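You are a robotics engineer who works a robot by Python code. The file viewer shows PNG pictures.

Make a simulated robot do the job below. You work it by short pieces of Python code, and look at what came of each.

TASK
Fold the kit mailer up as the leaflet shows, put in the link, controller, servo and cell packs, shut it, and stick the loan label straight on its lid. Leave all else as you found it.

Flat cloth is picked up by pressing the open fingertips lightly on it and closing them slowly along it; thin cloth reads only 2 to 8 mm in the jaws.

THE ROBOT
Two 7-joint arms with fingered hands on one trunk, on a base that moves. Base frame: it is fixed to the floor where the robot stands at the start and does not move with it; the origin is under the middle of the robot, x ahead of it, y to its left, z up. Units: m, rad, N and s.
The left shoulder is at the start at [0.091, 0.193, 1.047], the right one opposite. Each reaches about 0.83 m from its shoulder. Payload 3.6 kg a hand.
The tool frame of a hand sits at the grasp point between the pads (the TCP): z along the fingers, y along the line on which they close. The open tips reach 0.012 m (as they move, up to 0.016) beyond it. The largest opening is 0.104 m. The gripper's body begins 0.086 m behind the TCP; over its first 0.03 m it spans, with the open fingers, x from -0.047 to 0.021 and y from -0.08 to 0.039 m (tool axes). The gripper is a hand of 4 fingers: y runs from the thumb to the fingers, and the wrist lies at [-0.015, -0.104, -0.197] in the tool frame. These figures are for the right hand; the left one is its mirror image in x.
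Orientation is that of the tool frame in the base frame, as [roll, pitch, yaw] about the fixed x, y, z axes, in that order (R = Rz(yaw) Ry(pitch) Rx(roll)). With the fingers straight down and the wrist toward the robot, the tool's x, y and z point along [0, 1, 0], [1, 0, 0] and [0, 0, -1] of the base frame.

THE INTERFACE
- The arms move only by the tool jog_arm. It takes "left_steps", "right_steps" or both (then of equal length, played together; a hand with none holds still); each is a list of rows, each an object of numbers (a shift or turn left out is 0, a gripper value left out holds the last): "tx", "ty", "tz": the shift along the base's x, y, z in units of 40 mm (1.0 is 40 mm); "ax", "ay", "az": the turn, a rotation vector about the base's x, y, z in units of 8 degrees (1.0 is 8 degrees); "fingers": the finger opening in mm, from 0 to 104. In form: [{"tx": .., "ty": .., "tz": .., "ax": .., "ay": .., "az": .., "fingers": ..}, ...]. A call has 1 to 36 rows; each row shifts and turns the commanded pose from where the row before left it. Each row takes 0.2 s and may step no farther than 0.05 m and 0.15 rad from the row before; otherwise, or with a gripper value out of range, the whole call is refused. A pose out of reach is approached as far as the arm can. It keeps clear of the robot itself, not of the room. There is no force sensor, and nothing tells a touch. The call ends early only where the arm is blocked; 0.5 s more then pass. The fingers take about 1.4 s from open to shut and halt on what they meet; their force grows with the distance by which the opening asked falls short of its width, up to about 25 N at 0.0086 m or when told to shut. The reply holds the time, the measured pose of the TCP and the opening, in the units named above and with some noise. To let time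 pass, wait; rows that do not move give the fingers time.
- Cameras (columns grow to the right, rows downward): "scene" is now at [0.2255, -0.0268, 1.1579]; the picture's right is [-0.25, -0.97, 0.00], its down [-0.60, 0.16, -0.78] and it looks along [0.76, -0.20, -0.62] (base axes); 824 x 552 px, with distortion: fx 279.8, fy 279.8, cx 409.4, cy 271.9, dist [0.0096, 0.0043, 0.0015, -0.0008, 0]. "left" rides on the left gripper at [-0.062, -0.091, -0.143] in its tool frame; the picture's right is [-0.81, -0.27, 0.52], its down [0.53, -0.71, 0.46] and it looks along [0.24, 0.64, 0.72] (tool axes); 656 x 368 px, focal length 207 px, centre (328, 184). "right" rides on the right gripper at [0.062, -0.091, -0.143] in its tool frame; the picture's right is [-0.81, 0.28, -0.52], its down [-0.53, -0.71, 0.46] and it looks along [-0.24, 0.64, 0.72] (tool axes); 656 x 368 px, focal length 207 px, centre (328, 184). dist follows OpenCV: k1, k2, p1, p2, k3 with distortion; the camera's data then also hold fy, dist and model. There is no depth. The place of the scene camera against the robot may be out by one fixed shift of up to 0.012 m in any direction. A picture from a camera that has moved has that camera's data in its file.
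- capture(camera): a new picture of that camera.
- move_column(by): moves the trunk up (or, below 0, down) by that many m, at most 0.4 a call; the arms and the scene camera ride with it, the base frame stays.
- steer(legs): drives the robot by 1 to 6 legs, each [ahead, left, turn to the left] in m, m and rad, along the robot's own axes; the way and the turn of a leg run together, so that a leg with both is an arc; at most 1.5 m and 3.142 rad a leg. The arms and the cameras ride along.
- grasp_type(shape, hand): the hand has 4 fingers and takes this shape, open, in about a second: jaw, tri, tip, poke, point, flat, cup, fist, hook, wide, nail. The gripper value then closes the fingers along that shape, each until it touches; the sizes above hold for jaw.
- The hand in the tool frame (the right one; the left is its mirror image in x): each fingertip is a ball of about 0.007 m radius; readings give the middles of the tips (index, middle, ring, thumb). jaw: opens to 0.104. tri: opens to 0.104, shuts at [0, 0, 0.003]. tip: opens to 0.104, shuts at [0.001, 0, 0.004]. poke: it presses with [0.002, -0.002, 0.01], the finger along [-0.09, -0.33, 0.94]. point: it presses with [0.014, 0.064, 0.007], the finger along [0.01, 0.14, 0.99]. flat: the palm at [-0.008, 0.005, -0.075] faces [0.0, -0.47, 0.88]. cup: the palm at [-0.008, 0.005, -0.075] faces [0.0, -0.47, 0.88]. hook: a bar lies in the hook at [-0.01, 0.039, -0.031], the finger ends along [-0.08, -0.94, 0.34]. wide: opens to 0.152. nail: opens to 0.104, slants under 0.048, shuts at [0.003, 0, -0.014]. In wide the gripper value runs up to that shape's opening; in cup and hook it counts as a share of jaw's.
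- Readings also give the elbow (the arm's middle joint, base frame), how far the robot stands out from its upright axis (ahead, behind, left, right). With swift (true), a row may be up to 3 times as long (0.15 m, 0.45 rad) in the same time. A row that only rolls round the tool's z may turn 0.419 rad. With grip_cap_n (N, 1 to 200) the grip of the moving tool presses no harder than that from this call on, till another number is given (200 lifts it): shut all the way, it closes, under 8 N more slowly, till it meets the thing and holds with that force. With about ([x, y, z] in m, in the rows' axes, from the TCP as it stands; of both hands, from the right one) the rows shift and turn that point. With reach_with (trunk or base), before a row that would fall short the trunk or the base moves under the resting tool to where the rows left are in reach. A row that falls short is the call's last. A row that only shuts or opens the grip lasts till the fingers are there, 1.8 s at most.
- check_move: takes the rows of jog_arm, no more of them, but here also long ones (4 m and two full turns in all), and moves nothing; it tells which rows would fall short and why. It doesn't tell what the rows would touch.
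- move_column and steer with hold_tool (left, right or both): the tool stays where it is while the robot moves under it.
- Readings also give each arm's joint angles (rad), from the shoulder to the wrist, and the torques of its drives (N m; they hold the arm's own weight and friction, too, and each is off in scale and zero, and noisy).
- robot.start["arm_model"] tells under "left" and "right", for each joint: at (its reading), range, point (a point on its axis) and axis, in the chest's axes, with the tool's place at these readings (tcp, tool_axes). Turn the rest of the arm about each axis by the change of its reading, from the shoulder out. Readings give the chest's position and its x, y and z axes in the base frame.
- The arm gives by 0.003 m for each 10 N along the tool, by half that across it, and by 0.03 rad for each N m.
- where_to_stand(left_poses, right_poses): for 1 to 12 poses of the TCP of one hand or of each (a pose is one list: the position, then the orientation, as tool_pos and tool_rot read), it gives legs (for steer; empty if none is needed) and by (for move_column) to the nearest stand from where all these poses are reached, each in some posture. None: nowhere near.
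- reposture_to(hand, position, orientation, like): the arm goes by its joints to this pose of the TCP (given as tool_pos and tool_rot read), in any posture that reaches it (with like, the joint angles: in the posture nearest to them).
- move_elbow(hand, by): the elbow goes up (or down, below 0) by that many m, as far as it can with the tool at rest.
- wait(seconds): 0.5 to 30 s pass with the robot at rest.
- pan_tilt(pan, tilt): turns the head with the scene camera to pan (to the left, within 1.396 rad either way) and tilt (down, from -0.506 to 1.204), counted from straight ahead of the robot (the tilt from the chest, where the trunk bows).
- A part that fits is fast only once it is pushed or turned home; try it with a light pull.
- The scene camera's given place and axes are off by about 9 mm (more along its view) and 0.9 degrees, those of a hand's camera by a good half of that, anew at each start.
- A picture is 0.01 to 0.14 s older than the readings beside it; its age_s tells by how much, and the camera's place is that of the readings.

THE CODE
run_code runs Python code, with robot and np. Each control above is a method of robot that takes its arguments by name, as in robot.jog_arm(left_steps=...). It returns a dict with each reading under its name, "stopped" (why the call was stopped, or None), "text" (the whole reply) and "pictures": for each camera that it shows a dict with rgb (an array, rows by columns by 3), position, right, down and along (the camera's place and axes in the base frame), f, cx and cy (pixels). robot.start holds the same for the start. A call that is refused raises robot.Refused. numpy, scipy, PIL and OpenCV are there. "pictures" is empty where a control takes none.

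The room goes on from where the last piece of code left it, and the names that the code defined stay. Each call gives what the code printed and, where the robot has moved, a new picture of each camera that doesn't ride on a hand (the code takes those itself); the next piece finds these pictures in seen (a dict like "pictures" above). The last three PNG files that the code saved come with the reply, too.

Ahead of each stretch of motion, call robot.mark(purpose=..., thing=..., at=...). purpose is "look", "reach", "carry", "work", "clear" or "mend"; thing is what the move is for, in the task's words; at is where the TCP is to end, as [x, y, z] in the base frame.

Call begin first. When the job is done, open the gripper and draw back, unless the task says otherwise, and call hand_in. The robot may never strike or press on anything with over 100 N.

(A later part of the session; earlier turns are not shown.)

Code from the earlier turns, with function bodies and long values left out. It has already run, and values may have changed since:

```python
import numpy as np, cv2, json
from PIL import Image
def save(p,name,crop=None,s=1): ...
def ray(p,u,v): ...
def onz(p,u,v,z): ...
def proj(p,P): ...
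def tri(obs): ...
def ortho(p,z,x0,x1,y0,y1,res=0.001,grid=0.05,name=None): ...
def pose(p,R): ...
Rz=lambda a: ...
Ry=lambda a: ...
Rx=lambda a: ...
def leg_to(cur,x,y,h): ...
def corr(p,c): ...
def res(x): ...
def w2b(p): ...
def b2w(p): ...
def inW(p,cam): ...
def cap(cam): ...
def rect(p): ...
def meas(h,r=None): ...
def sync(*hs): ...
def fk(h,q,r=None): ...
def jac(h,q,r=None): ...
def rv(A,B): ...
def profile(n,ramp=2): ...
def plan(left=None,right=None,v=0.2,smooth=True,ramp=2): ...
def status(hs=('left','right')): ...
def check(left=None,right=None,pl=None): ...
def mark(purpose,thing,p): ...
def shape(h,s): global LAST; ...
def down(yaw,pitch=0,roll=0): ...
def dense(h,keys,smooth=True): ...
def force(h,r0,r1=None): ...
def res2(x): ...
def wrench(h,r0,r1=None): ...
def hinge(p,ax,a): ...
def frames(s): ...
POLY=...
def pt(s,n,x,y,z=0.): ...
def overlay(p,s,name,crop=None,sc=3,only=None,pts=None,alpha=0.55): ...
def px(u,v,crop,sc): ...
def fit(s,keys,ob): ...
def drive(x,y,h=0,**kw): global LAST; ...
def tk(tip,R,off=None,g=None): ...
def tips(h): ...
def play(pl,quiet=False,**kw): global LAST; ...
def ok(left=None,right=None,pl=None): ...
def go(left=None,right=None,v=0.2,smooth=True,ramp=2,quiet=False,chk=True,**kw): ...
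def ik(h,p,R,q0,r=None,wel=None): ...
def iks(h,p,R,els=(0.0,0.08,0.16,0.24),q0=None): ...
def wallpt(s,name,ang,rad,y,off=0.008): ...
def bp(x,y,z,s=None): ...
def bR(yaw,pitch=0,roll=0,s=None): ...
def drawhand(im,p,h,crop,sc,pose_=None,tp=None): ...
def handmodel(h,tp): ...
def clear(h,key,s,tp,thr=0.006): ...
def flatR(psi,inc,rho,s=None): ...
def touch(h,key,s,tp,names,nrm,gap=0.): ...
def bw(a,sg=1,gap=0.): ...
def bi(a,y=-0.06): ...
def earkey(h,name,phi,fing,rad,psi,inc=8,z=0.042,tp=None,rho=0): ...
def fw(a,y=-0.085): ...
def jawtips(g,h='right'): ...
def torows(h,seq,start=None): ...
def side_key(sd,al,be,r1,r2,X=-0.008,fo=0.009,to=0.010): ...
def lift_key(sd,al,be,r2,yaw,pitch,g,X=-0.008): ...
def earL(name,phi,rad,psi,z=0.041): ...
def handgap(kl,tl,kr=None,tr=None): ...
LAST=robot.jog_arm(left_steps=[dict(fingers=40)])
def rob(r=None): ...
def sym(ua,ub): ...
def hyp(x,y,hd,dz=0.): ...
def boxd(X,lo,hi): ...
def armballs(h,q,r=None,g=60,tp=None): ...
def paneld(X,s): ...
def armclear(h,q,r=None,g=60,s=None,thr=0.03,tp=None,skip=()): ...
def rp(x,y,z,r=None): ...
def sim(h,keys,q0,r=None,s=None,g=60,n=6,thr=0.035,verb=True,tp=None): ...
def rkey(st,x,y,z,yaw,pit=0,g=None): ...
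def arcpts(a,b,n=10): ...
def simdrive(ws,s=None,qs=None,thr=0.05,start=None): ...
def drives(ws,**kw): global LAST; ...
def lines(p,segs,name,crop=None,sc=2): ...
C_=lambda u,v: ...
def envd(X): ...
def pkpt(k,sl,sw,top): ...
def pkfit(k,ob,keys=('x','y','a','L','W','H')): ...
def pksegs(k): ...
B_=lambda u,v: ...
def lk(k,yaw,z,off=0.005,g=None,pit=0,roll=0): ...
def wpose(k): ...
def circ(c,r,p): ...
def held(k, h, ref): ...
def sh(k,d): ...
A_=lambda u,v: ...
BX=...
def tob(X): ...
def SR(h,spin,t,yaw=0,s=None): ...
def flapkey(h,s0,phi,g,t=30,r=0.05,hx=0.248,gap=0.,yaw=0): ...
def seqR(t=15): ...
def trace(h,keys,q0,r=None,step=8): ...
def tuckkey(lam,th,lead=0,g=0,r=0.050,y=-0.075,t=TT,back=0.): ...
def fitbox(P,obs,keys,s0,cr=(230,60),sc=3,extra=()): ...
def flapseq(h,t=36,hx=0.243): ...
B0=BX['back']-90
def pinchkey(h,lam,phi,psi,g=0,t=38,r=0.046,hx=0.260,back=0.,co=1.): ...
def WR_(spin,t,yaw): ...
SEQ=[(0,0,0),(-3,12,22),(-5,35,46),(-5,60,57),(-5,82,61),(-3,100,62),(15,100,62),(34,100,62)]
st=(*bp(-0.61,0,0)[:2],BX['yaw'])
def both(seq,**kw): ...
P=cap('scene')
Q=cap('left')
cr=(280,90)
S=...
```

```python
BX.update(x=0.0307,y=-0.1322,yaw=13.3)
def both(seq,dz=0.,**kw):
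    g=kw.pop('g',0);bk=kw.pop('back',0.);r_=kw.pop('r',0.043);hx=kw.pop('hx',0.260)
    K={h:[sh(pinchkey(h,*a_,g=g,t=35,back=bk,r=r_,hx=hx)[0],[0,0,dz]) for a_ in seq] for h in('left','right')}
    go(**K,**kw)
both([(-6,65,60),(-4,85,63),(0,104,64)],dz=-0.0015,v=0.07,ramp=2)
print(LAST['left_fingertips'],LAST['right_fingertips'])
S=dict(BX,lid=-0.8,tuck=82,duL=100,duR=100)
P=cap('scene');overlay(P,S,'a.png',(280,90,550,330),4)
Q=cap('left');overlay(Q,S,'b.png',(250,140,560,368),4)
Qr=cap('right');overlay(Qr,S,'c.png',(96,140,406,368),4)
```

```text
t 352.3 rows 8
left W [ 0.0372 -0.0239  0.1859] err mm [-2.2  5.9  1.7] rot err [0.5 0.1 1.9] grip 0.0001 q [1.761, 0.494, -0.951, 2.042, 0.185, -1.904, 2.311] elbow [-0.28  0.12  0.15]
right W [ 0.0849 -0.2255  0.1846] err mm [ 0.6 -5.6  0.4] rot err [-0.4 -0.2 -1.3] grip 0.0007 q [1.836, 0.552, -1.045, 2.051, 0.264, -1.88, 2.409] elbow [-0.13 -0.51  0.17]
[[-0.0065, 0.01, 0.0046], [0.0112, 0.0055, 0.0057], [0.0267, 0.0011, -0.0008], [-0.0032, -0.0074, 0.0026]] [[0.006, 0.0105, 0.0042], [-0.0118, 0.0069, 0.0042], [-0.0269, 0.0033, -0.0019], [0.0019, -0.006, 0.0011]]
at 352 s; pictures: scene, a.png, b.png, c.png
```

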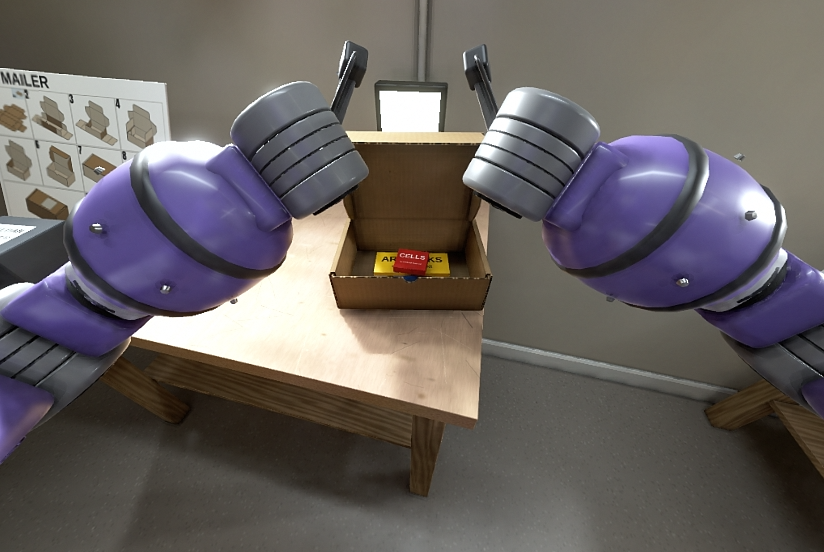

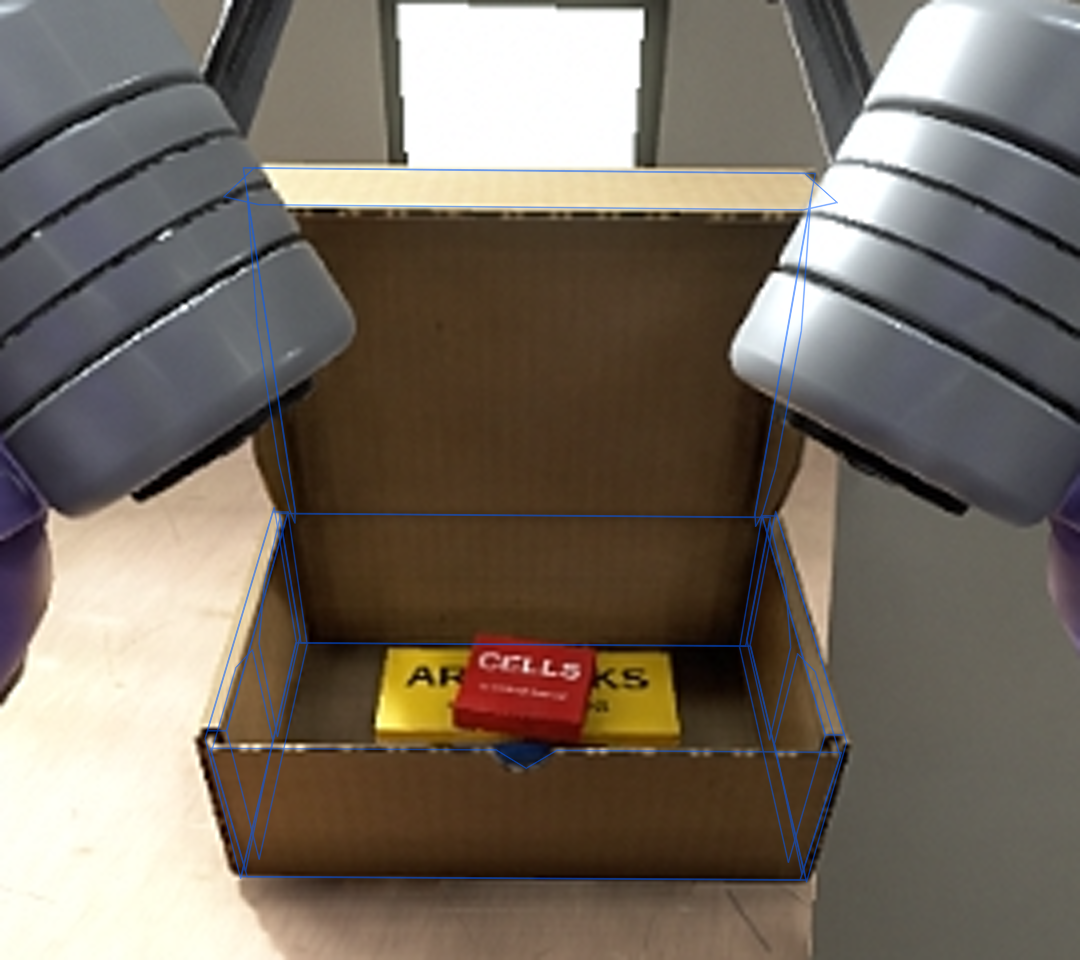

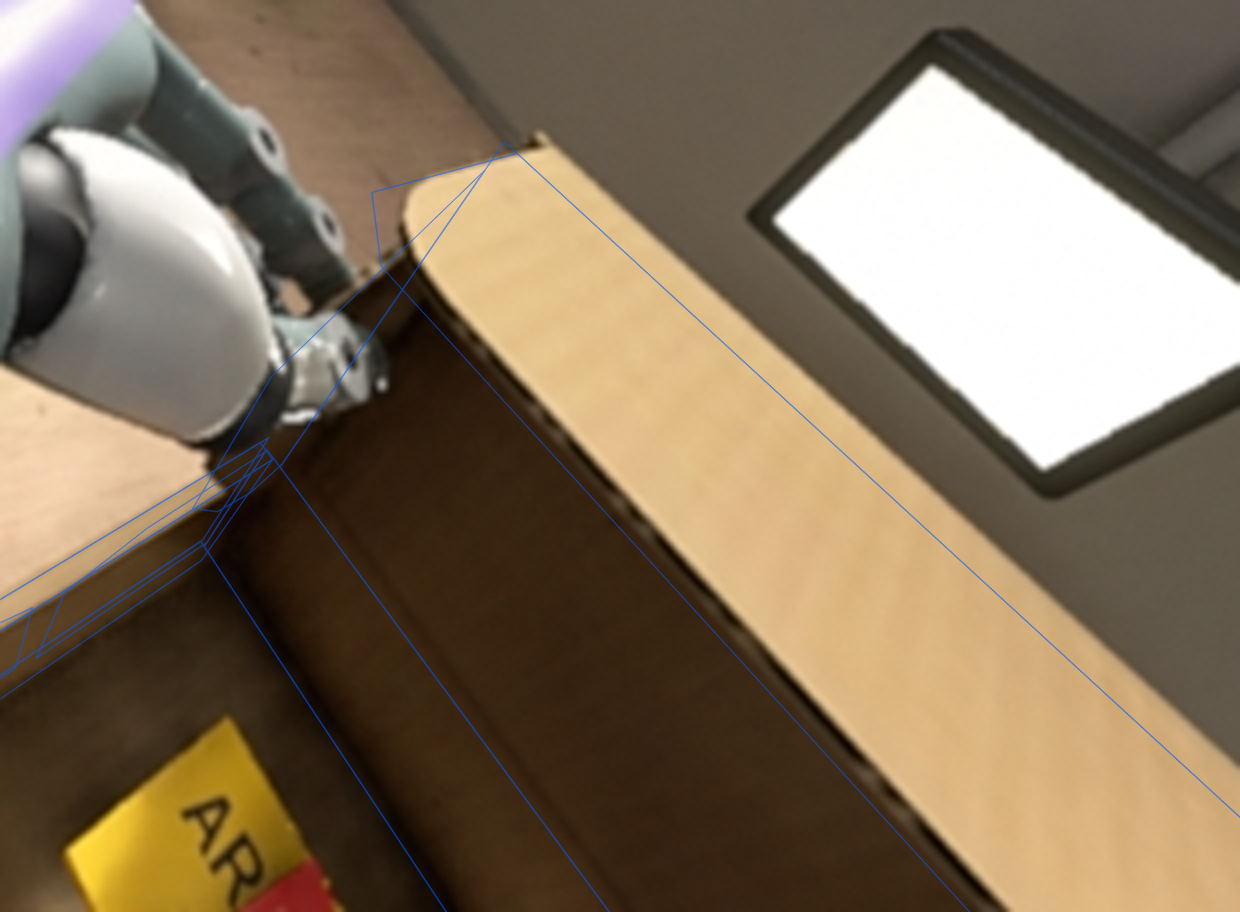

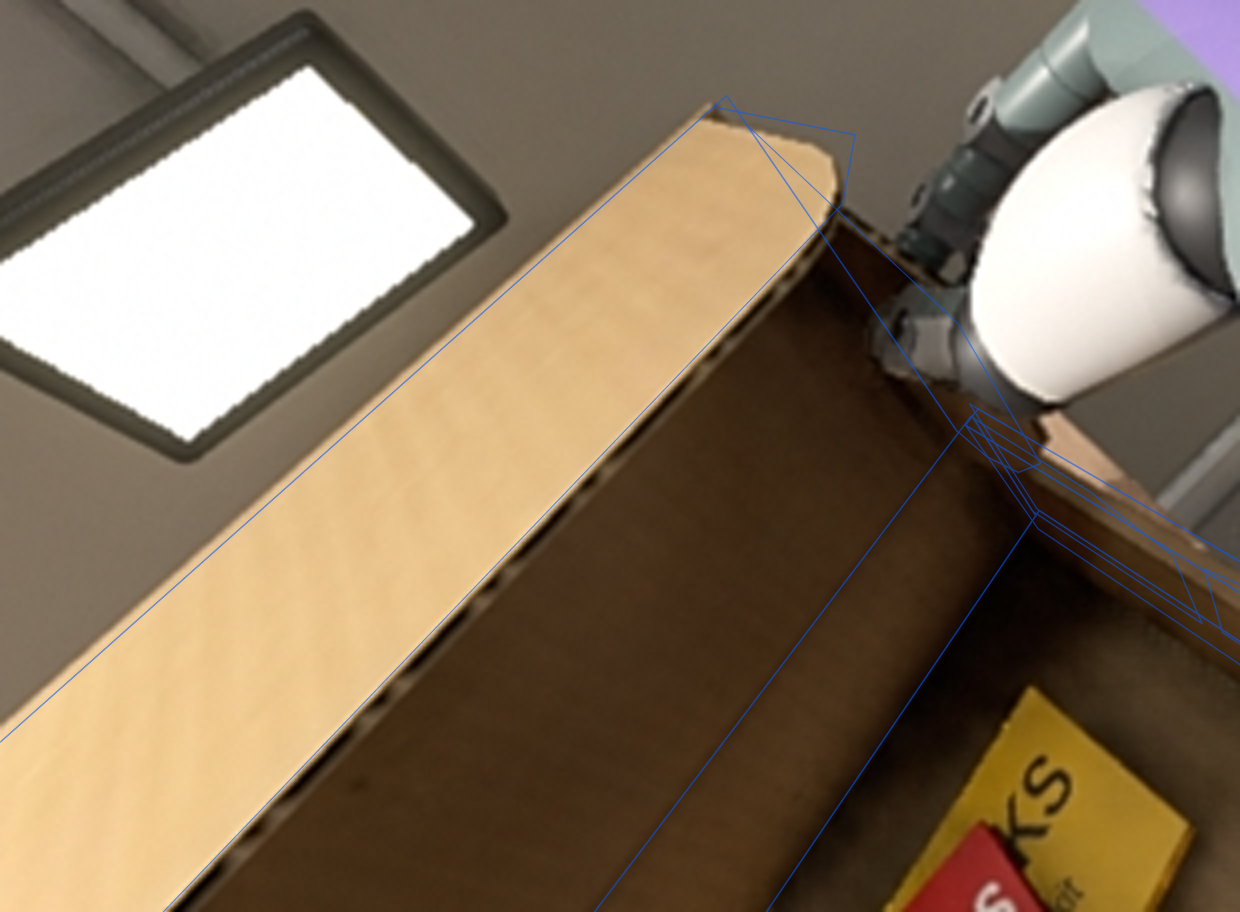

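```python
print(BX); status()
S=cap('scene');L=cap('left');R_=cap('right')
save(S,'s.png',(250,150,600,450),3);save(L,'l.png',None,2);save(R_,'r.png',None,2)
```

```text
{'x': 0.0307, 'y': -0.1322, 'yaw': 13.3, 'front': 86.37317004313567, 'efL': 90, 'efR': 90, 'back': 90.81080993919488, 'lid': -1.2617786089087568, 'ebR': 90, 'soR': 90, 'siR': 180, 'soL': 90, 'ebL': 90, 'siL': 180}
left W [ 0.0372 -0.0239  0.1859] err mm [-2.2  5.9  1.7] rot err [0.5 0.1 1.9] grip 0.0001 q [1.761, 0.494, -0.951, 2.042, 0.185, -1.904, 2.311] elbow [-0.28  0.12  0.15]
right W [ 0.0849 -0.2255  0.1846] err mm [ 0.6 -5.6  0.4] rot err [-0.4 -0.2 -1.3] grip 0.0007 q [1.836, 0.552, -1.045, 2.051, 0.264, -1.88, 2.409] elbow [-0.13 -0.51  0.17]
at 352 s; pictures: s.png, l.png, r.png
```

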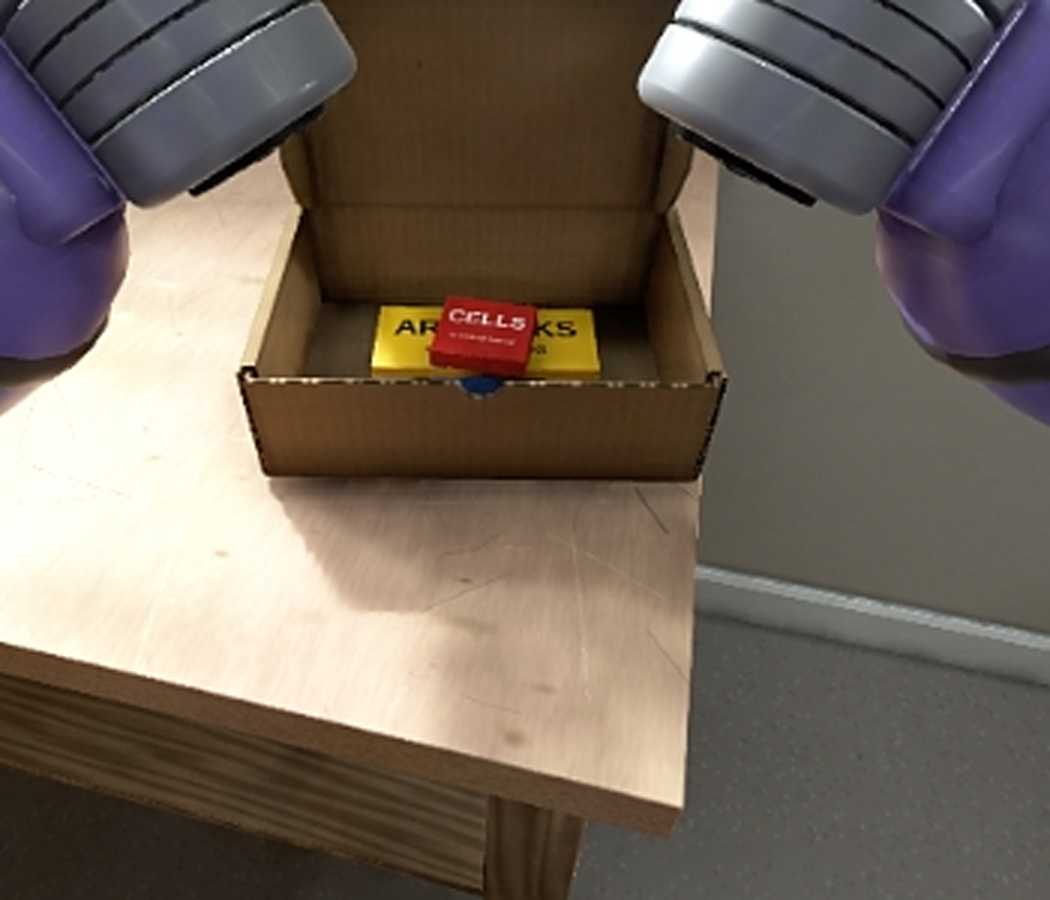

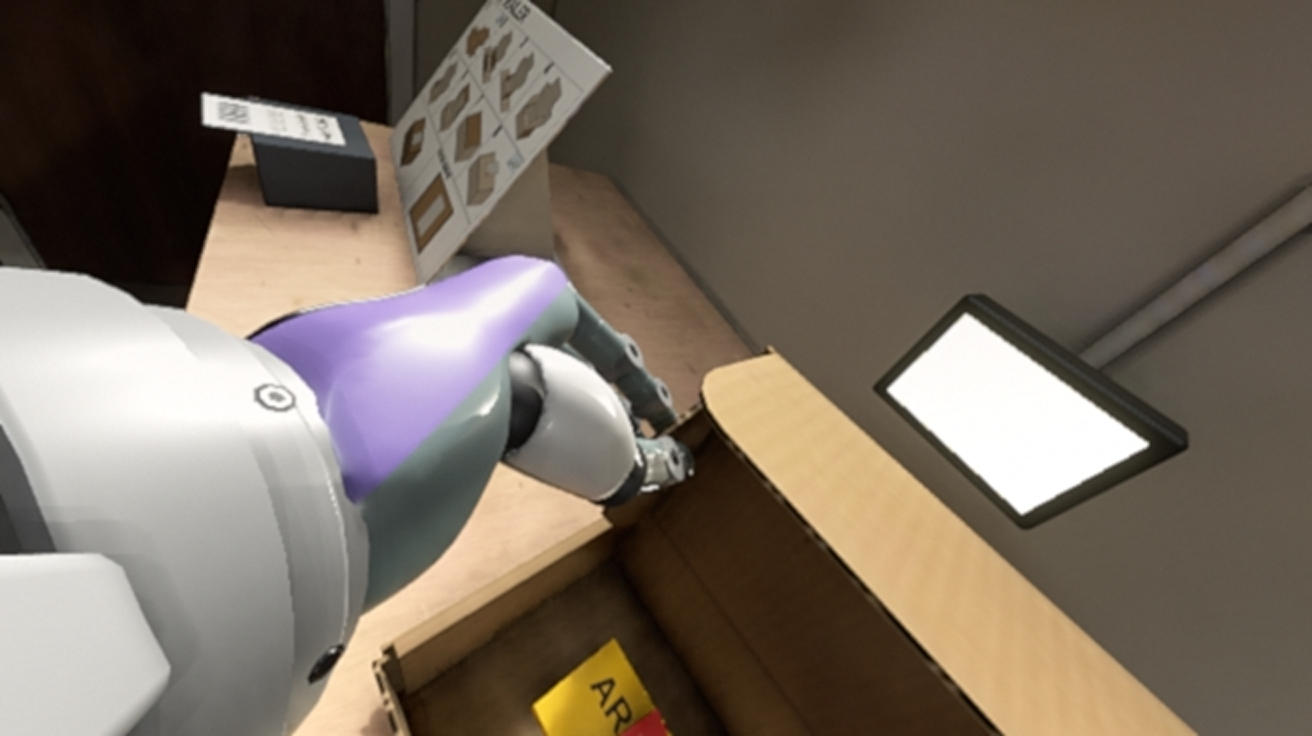

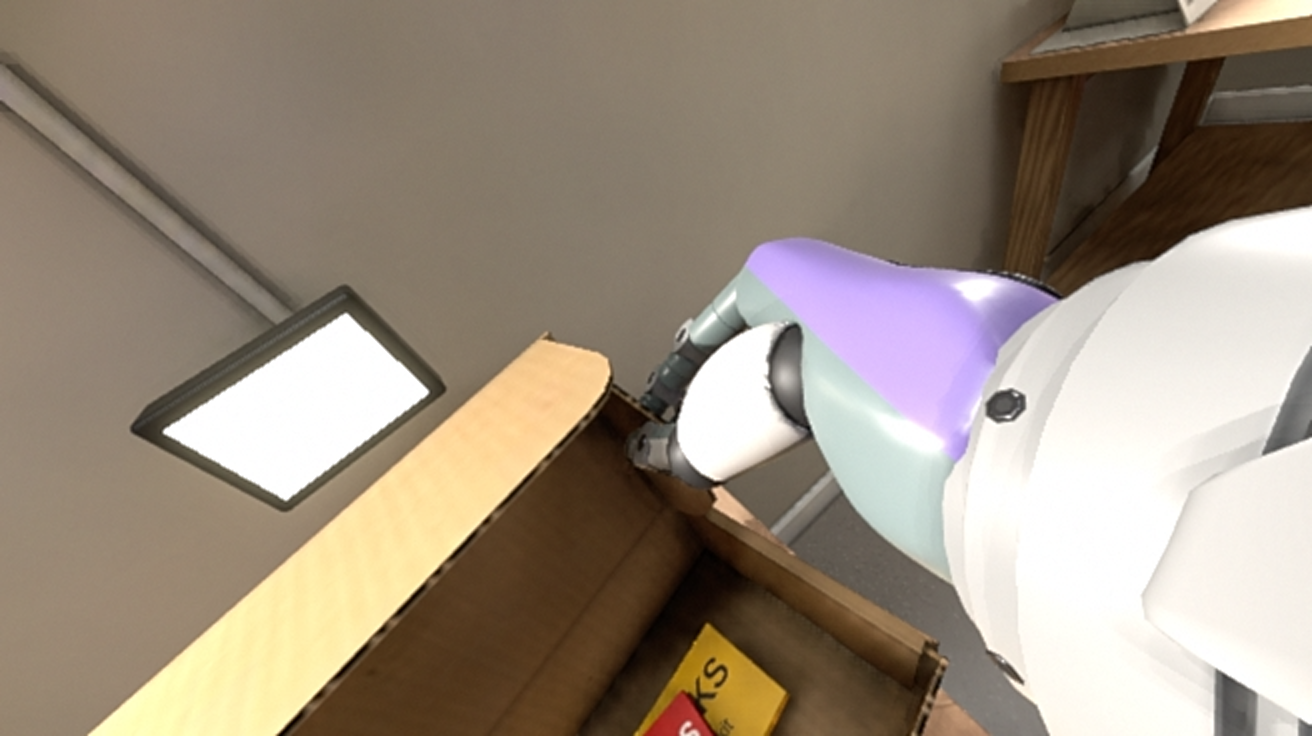

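```python
print(POLY['duL'],POLY['tuck'],B0)
s=dict(BX,lid=-B0,tuck=82,duL=90,duR=90)
a=overlay(L,None,None,(270,150,400,290),6);b=overlay(L,s,None,(270,150,400,290),6,only=['duL','lid','soL','siL','tuck'])
Image.fromarray(np.hstack([a,b])).save('l.png')
a=overlay(R_,None,None,(270,150,400,290),6);b=overlay(R_,s,None,(270,150,400,290),6,only=['duR','lid','soR','siR','tuck'])
Image.fromarray(np.hstack([a,b])).save('r.png')
a=overlay(S,None,None,(320,170,510,290),7);b=overlay(S,s,None,(320,170,510,290),7,only=['duR','duL','lid','soR','siR','soL','siL'])
Image.fromarray(np.vstack([a,b])).save('s.png')
print(LAST['text'])
```

```text
[(0.157, 0.107), (0.162, 0.126), (0.185, 0.152), (0.22, 0.176), (0.274, 0.176), (0.296, 0.107)] [(0.305, -0.103), (0.362, -0.102), (0.375, -0.088), (0.375, 0.088), (0.362, 0.102), (0.305, 0.103)] 0.8108099391948826
time: 352.3
left_tool_pos: [0.8377, -0.5289, 0.9859]
left_tool_rot: [3.126, 0.956, 3.09]
left_grip_width: 0.0001
left_shape: jaw
left_fingertips: [[-0.0065, 0.01, 0.0046], [0.0112, 0.0055, 0.0057], [0.0267, 0.0011, -0.0008], [-0.0032, -0.0074, 0.0026]]
left_joint angles: [1.761, 0.494, -0.951, 2.042, 0.185, -1.904, 2.311]
left_joint torques: [18.91, -5.42, 2.61, 4.54, 0.66, 3.68, -0.04]
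left_elbow: [0.503, -0.4304, 0.9461]
right_tool_pos: [0.9148, -0.7212, 0.9846]
right_tool_rot: [3.129, -0.959, 0.823]
right_grip_width: 0.0007
right_shape: jaw
right_fingertips: [[0.006, 0.0105, 0.0042], [-0.0118, 0.0069, 0.0042], [-0.0269, 0.0033, -0.0019], [0.0019, -0.006, 0.0011]]
right_joint angles: [1.836, 0.552, -1.045, 2.051, 0.264, -1.88, 2.409]
right_joint torques: [14.31, -6.79, 3.89, 3.65, 0.92, 2.99, -0.2]
right_elbow: [0.7486, -1.0371, 0.9675]
left joints allow a turn about the tool's z of: [6.283, -0.698]
right joints allow a turn about the tool's z of: [0.698, -6.283]
trunk travel left (down, up): [-0.279, 0.257]
robot x, y, heading: [0.288, -0.8621, 0.387]
stands out: [0.653, 0.288, 0.392, 0.407]
chest position: [0.3597, -0.8337, 1.0629]
chest axes: [[0.7561, 0.3083, -0.5772], [-0.3776, 0.926, 0.0], [0.5345, 0.218, 0.8166]]
head pan, tilt: [0.0, 0.752]
at 352 s; pictures: l.png, r.png, s.png
```

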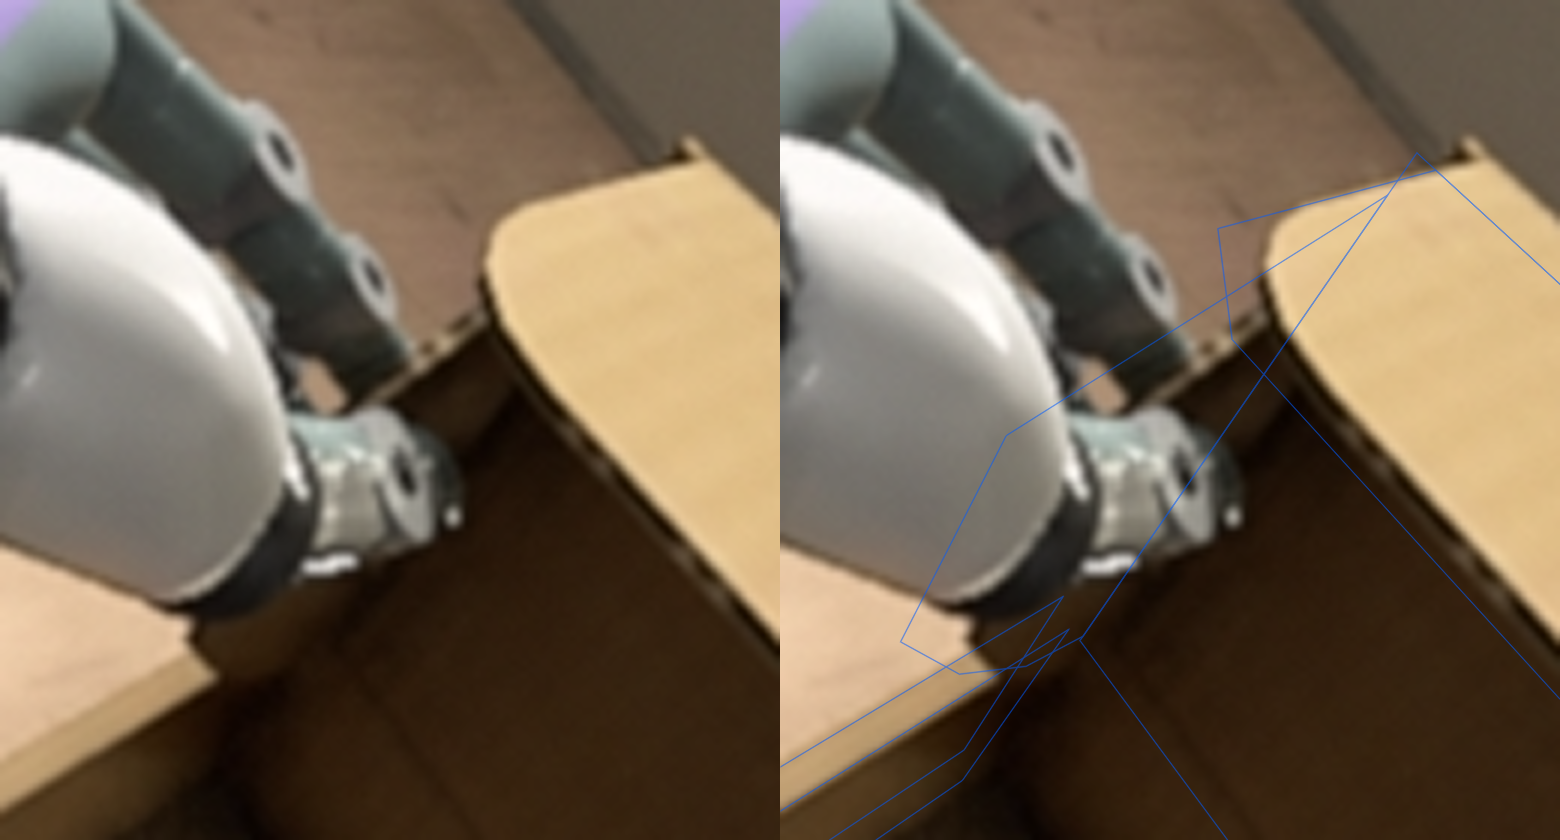

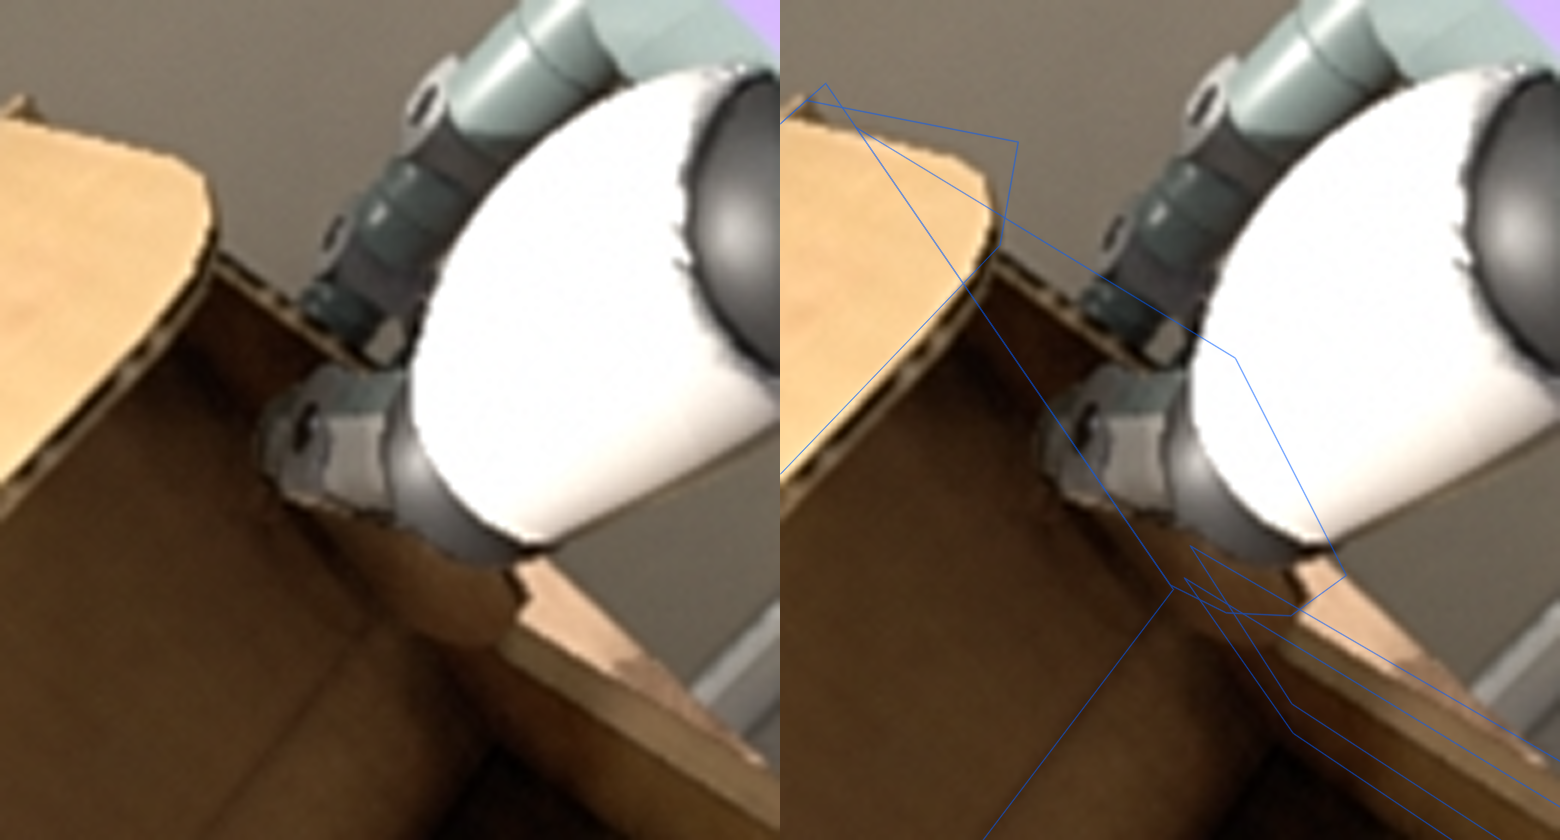

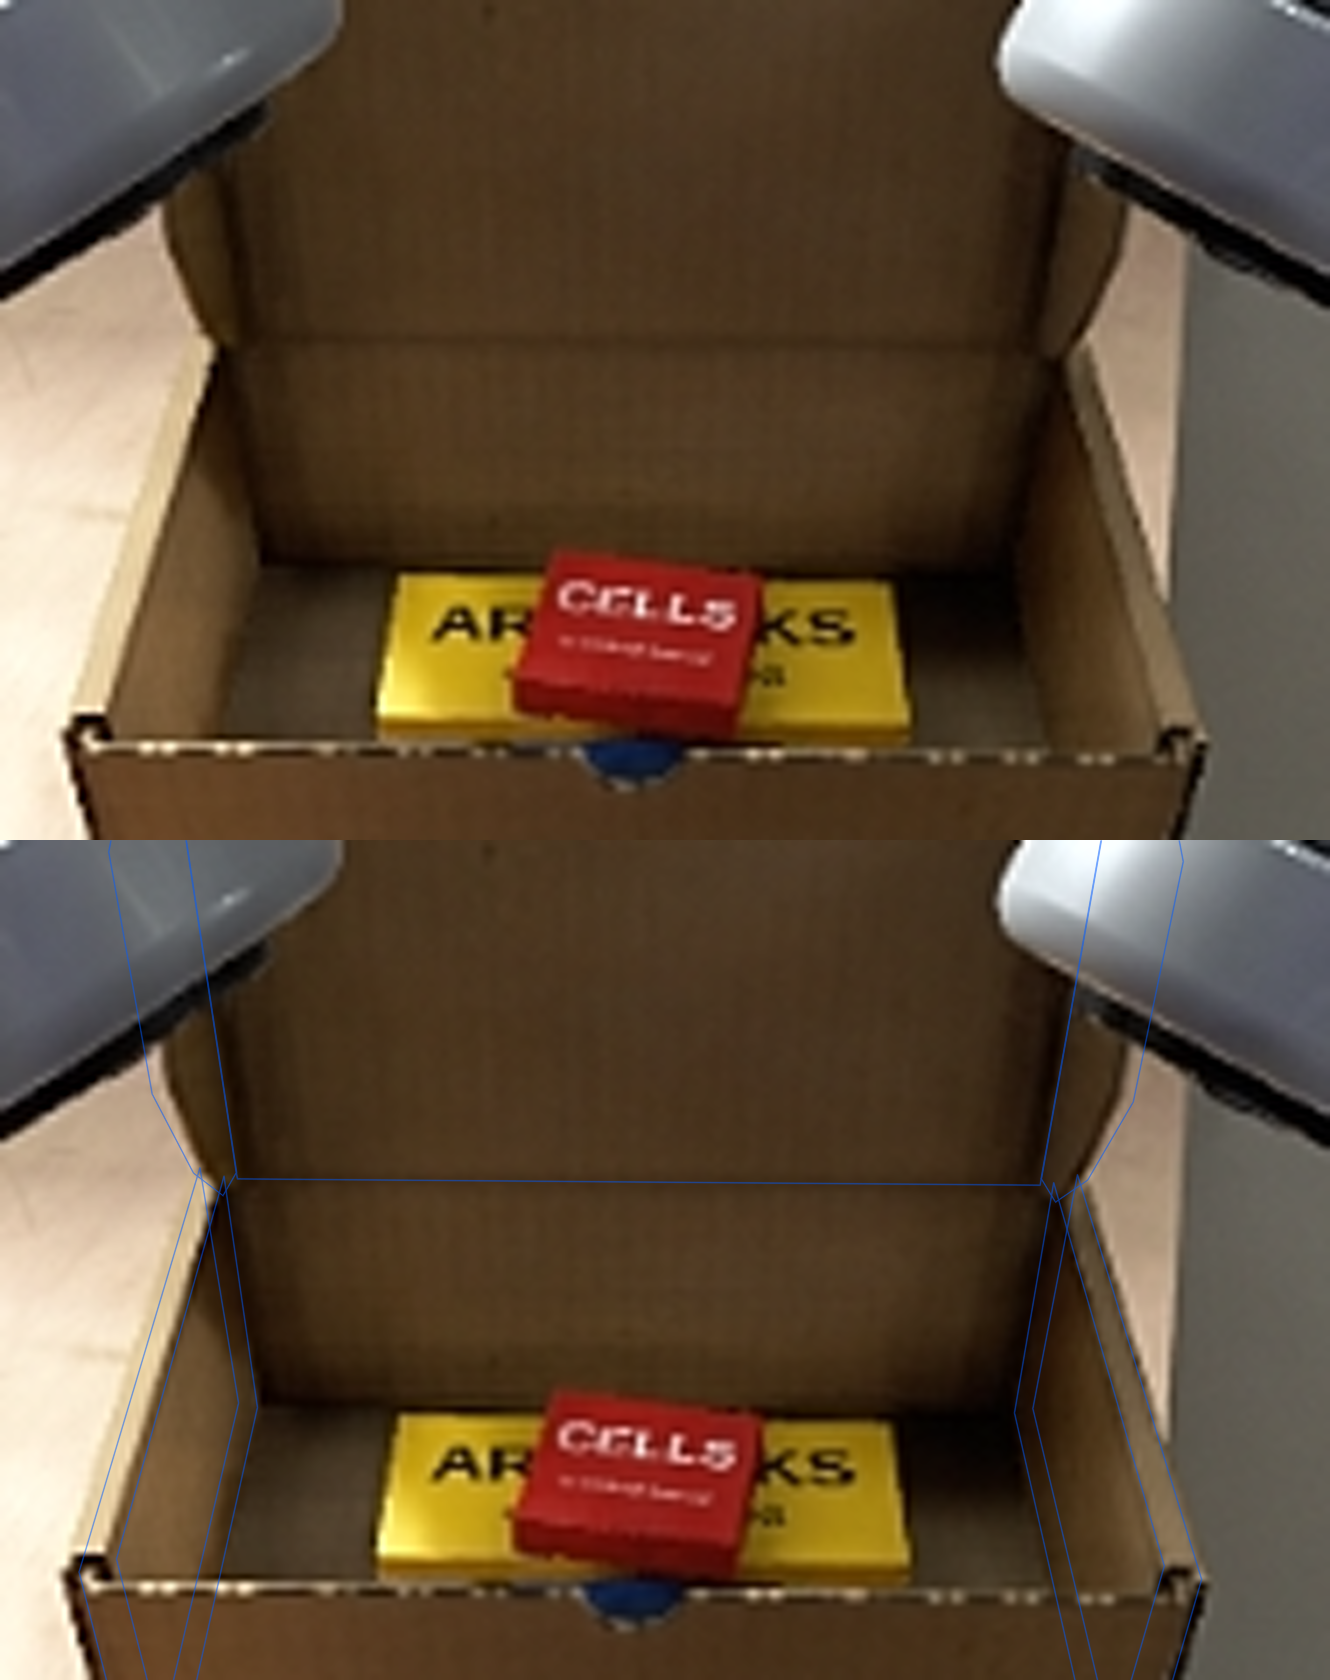

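```python
k=pinchkey('right',0,114,65,t=35,r=0.043)[0]
mark('work','dust flaps of the kit mailer',k[0])
both([(0,114,65)],dz=-0.0015,v=0.05,grip_cap_n=8)
status();print(LAST['left_fingertips'],LAST['right_fingertips'])
def look3(s,crl=(270,150,400,290),crs=(320,170,510,290)):
    global S,L,R_
    S=cap('scene');L=cap('left');R_=cap('right')
    a=overlay(L,None,None,crl,5);b=overlay(L,s,None,crl,5,only=['duL','lid','soL','siL','tuck'])
    Image.fromarray(np.hstack([a,b])).save('l.png')
    a=overlay(R_,None,None,crl,5);b=overlay(R_,s,None,crl,5,only=['duR','lid','soR','siR','tuck'])
    Image.fromarray(np.hstack([a,b])).save('r.png')
    a=overlay(S,None,None,crs,6);b=overlay(S,s,None,crs,6,only=['duR','duL','lid','soR','siR','soL','siL','front'])
    Image.fromarray(np.vstack([a,b])).save('s.png')
look3(dict(BX,lid=-B0,tuck=82,duL=95,duR=95))
```

```text
t 352.9 rows 1
left W [ 0.0411 -0.0306  0.1869] err mm [-2.2  5.5  2.7] rot err [ 0.6 -0.   1.7] grip 0.0001 q [1.772, 0.461, -0.965, 2.016, 0.164, -1.92, 2.318] elbow [-0.27  0.11  0.15]
right W [ 0.0852 -0.2177  0.1839] err mm [ 0.2 -5.3 -0.3] rot err [-0.2 -0.3 -1.5] grip 0.0 q [1.843, 0.517, -1.058, 2.026, 0.243, -1.904, 2.419] elbow [-0.12 -0.5   0.17]
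left W [ 0.0411 -0.0306  0.1869] err mm [-2.2  5.5  2.7] rot err [ 0.6 -0.   1.7] grip 0.0001 q [1.772, 0.461, -0.965, 2.016, 0.164, -1.92, 2.318] elbow [-0.27  0.11  0.15]
right W [ 0.0852 -0.2177  0.1839] err mm [ 0.2 -5.3 -0.3] rot err [-0.2 -0.3 -1.5] grip 0.0 q [1.843, 0.517, -1.058, 2.026, 0.243, -1.904, 2.419] elbow [-0.12 -0.5   0.17]
[[-0.0064, 0.0139, 0.0058], [0.0119, 0.008, 0.0062], [0.0267, 0.0011, -0.0008], [-0.0023, -0.0079, 0.0042]] [[0.0061, 0.012, 0.0046], [-0.0112, 0.0081, 0.0053], [-0.0269, 0.0033, -0.0019], [0.0019, -0.0064, 0.0031]]
at 353 s; pictures: scene, l.png, r.png, s.png
```

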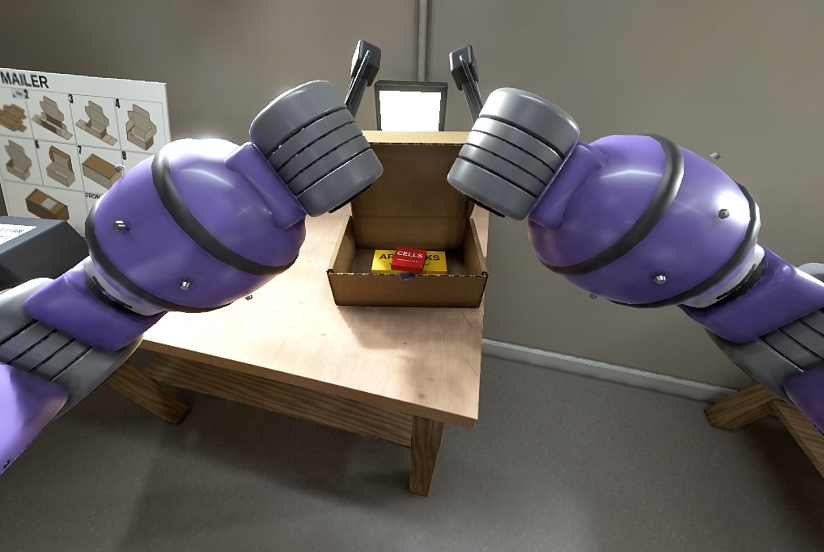

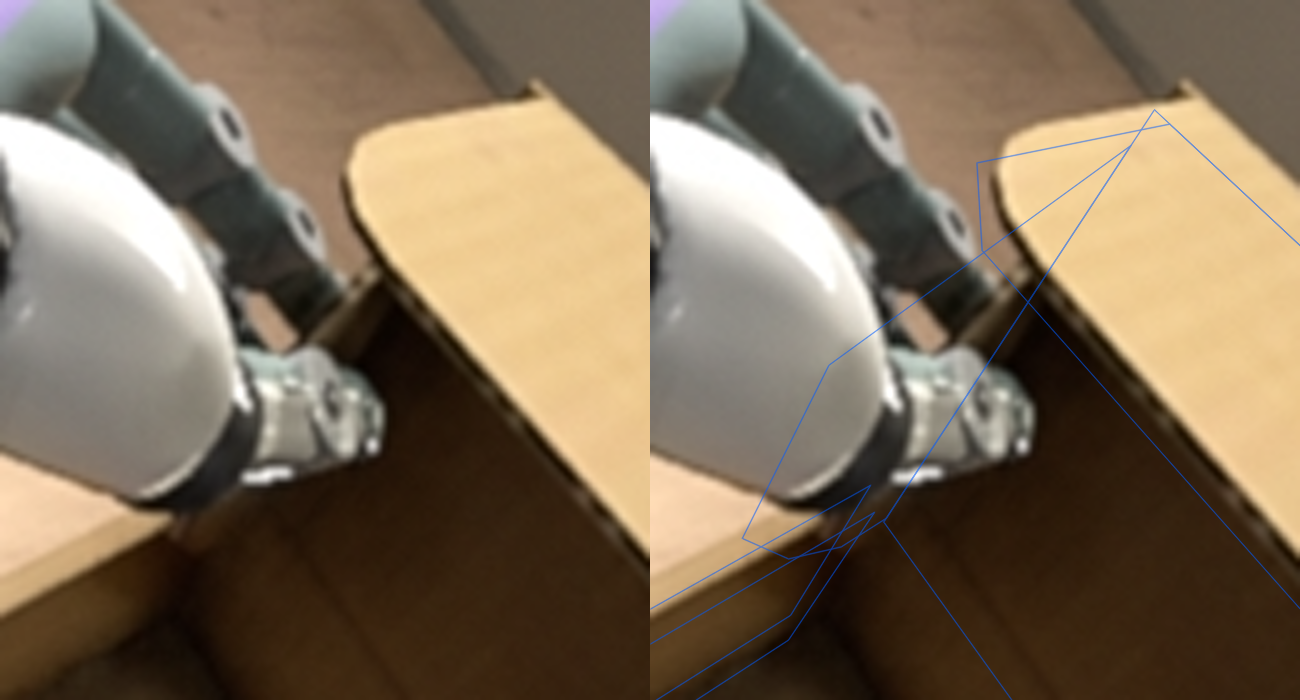

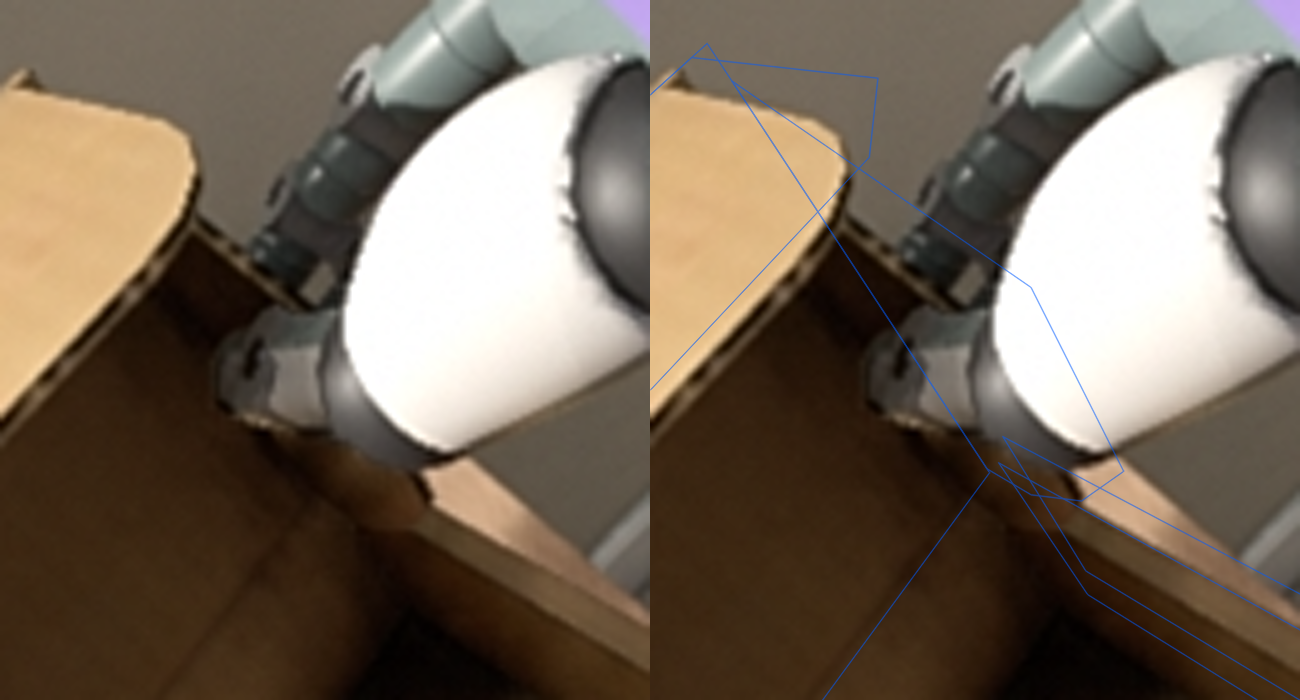

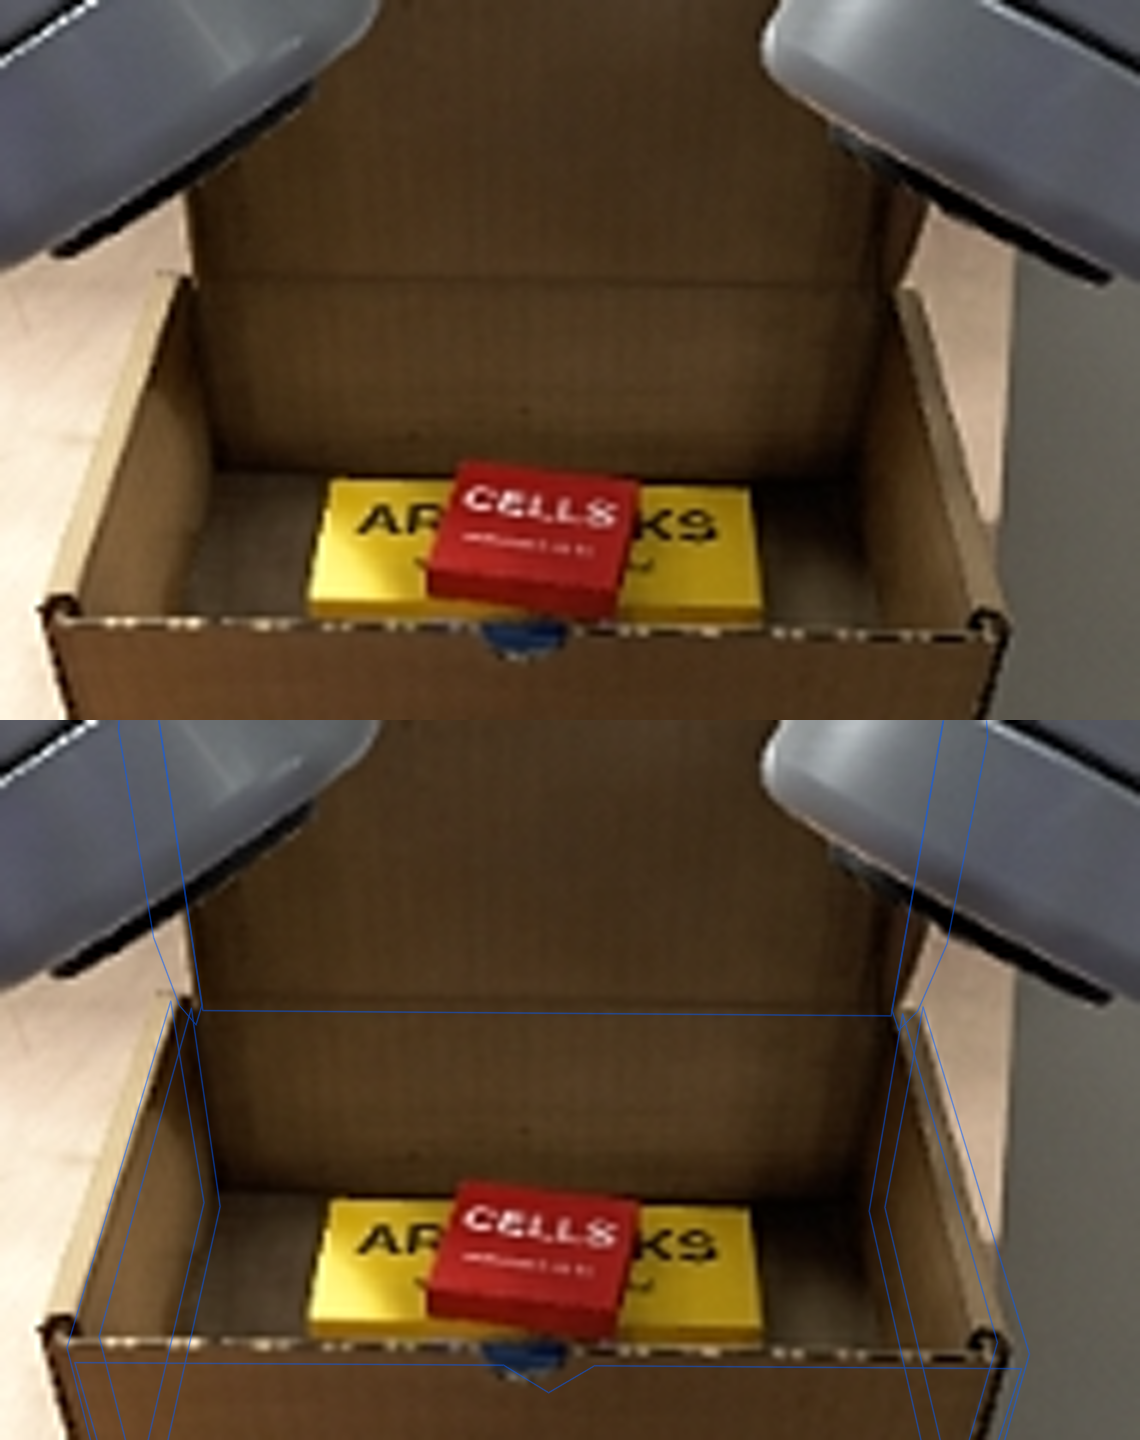

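```python
cr=(310,190,510,320)
a=overlay(S,None,None,cr,7);b=overlay(S,dict(BX,lid=-B0,tuck=82,duL=100,duR=95),None,cr,7)
Image.fromarray(np.vstack([a,b])).save('s.png')
print(POLY['front'],POLY['soL'],POLY['siL'],POLY['back'],POLY['lid'])
```

```text
[(-0.077, -0.1145), (-0.156, -0.1145), (-0.156, -0.011), (-0.146, 0), (-0.156, 0.011), (-0.156, 0.1145), (-0.077, 0.1145)] [(-0.078, 0.117), (-0.078, 0.197), (0.078, 0.197), (0.078, 0.117)] [(-0.074, 0.204), (-0.071, 0.28), (0.071, 0.28), (0.074, 0.204)] [(0.077, -0.1145), (0.155, -0.1145), (0.155, 0.1145), (0.077, 0.1145)] [(0.155, -0.107), (0.305, -0.107), (0.305, 0.107), (0.155, 0.107)]
at 353 s; pictures: s.png
```

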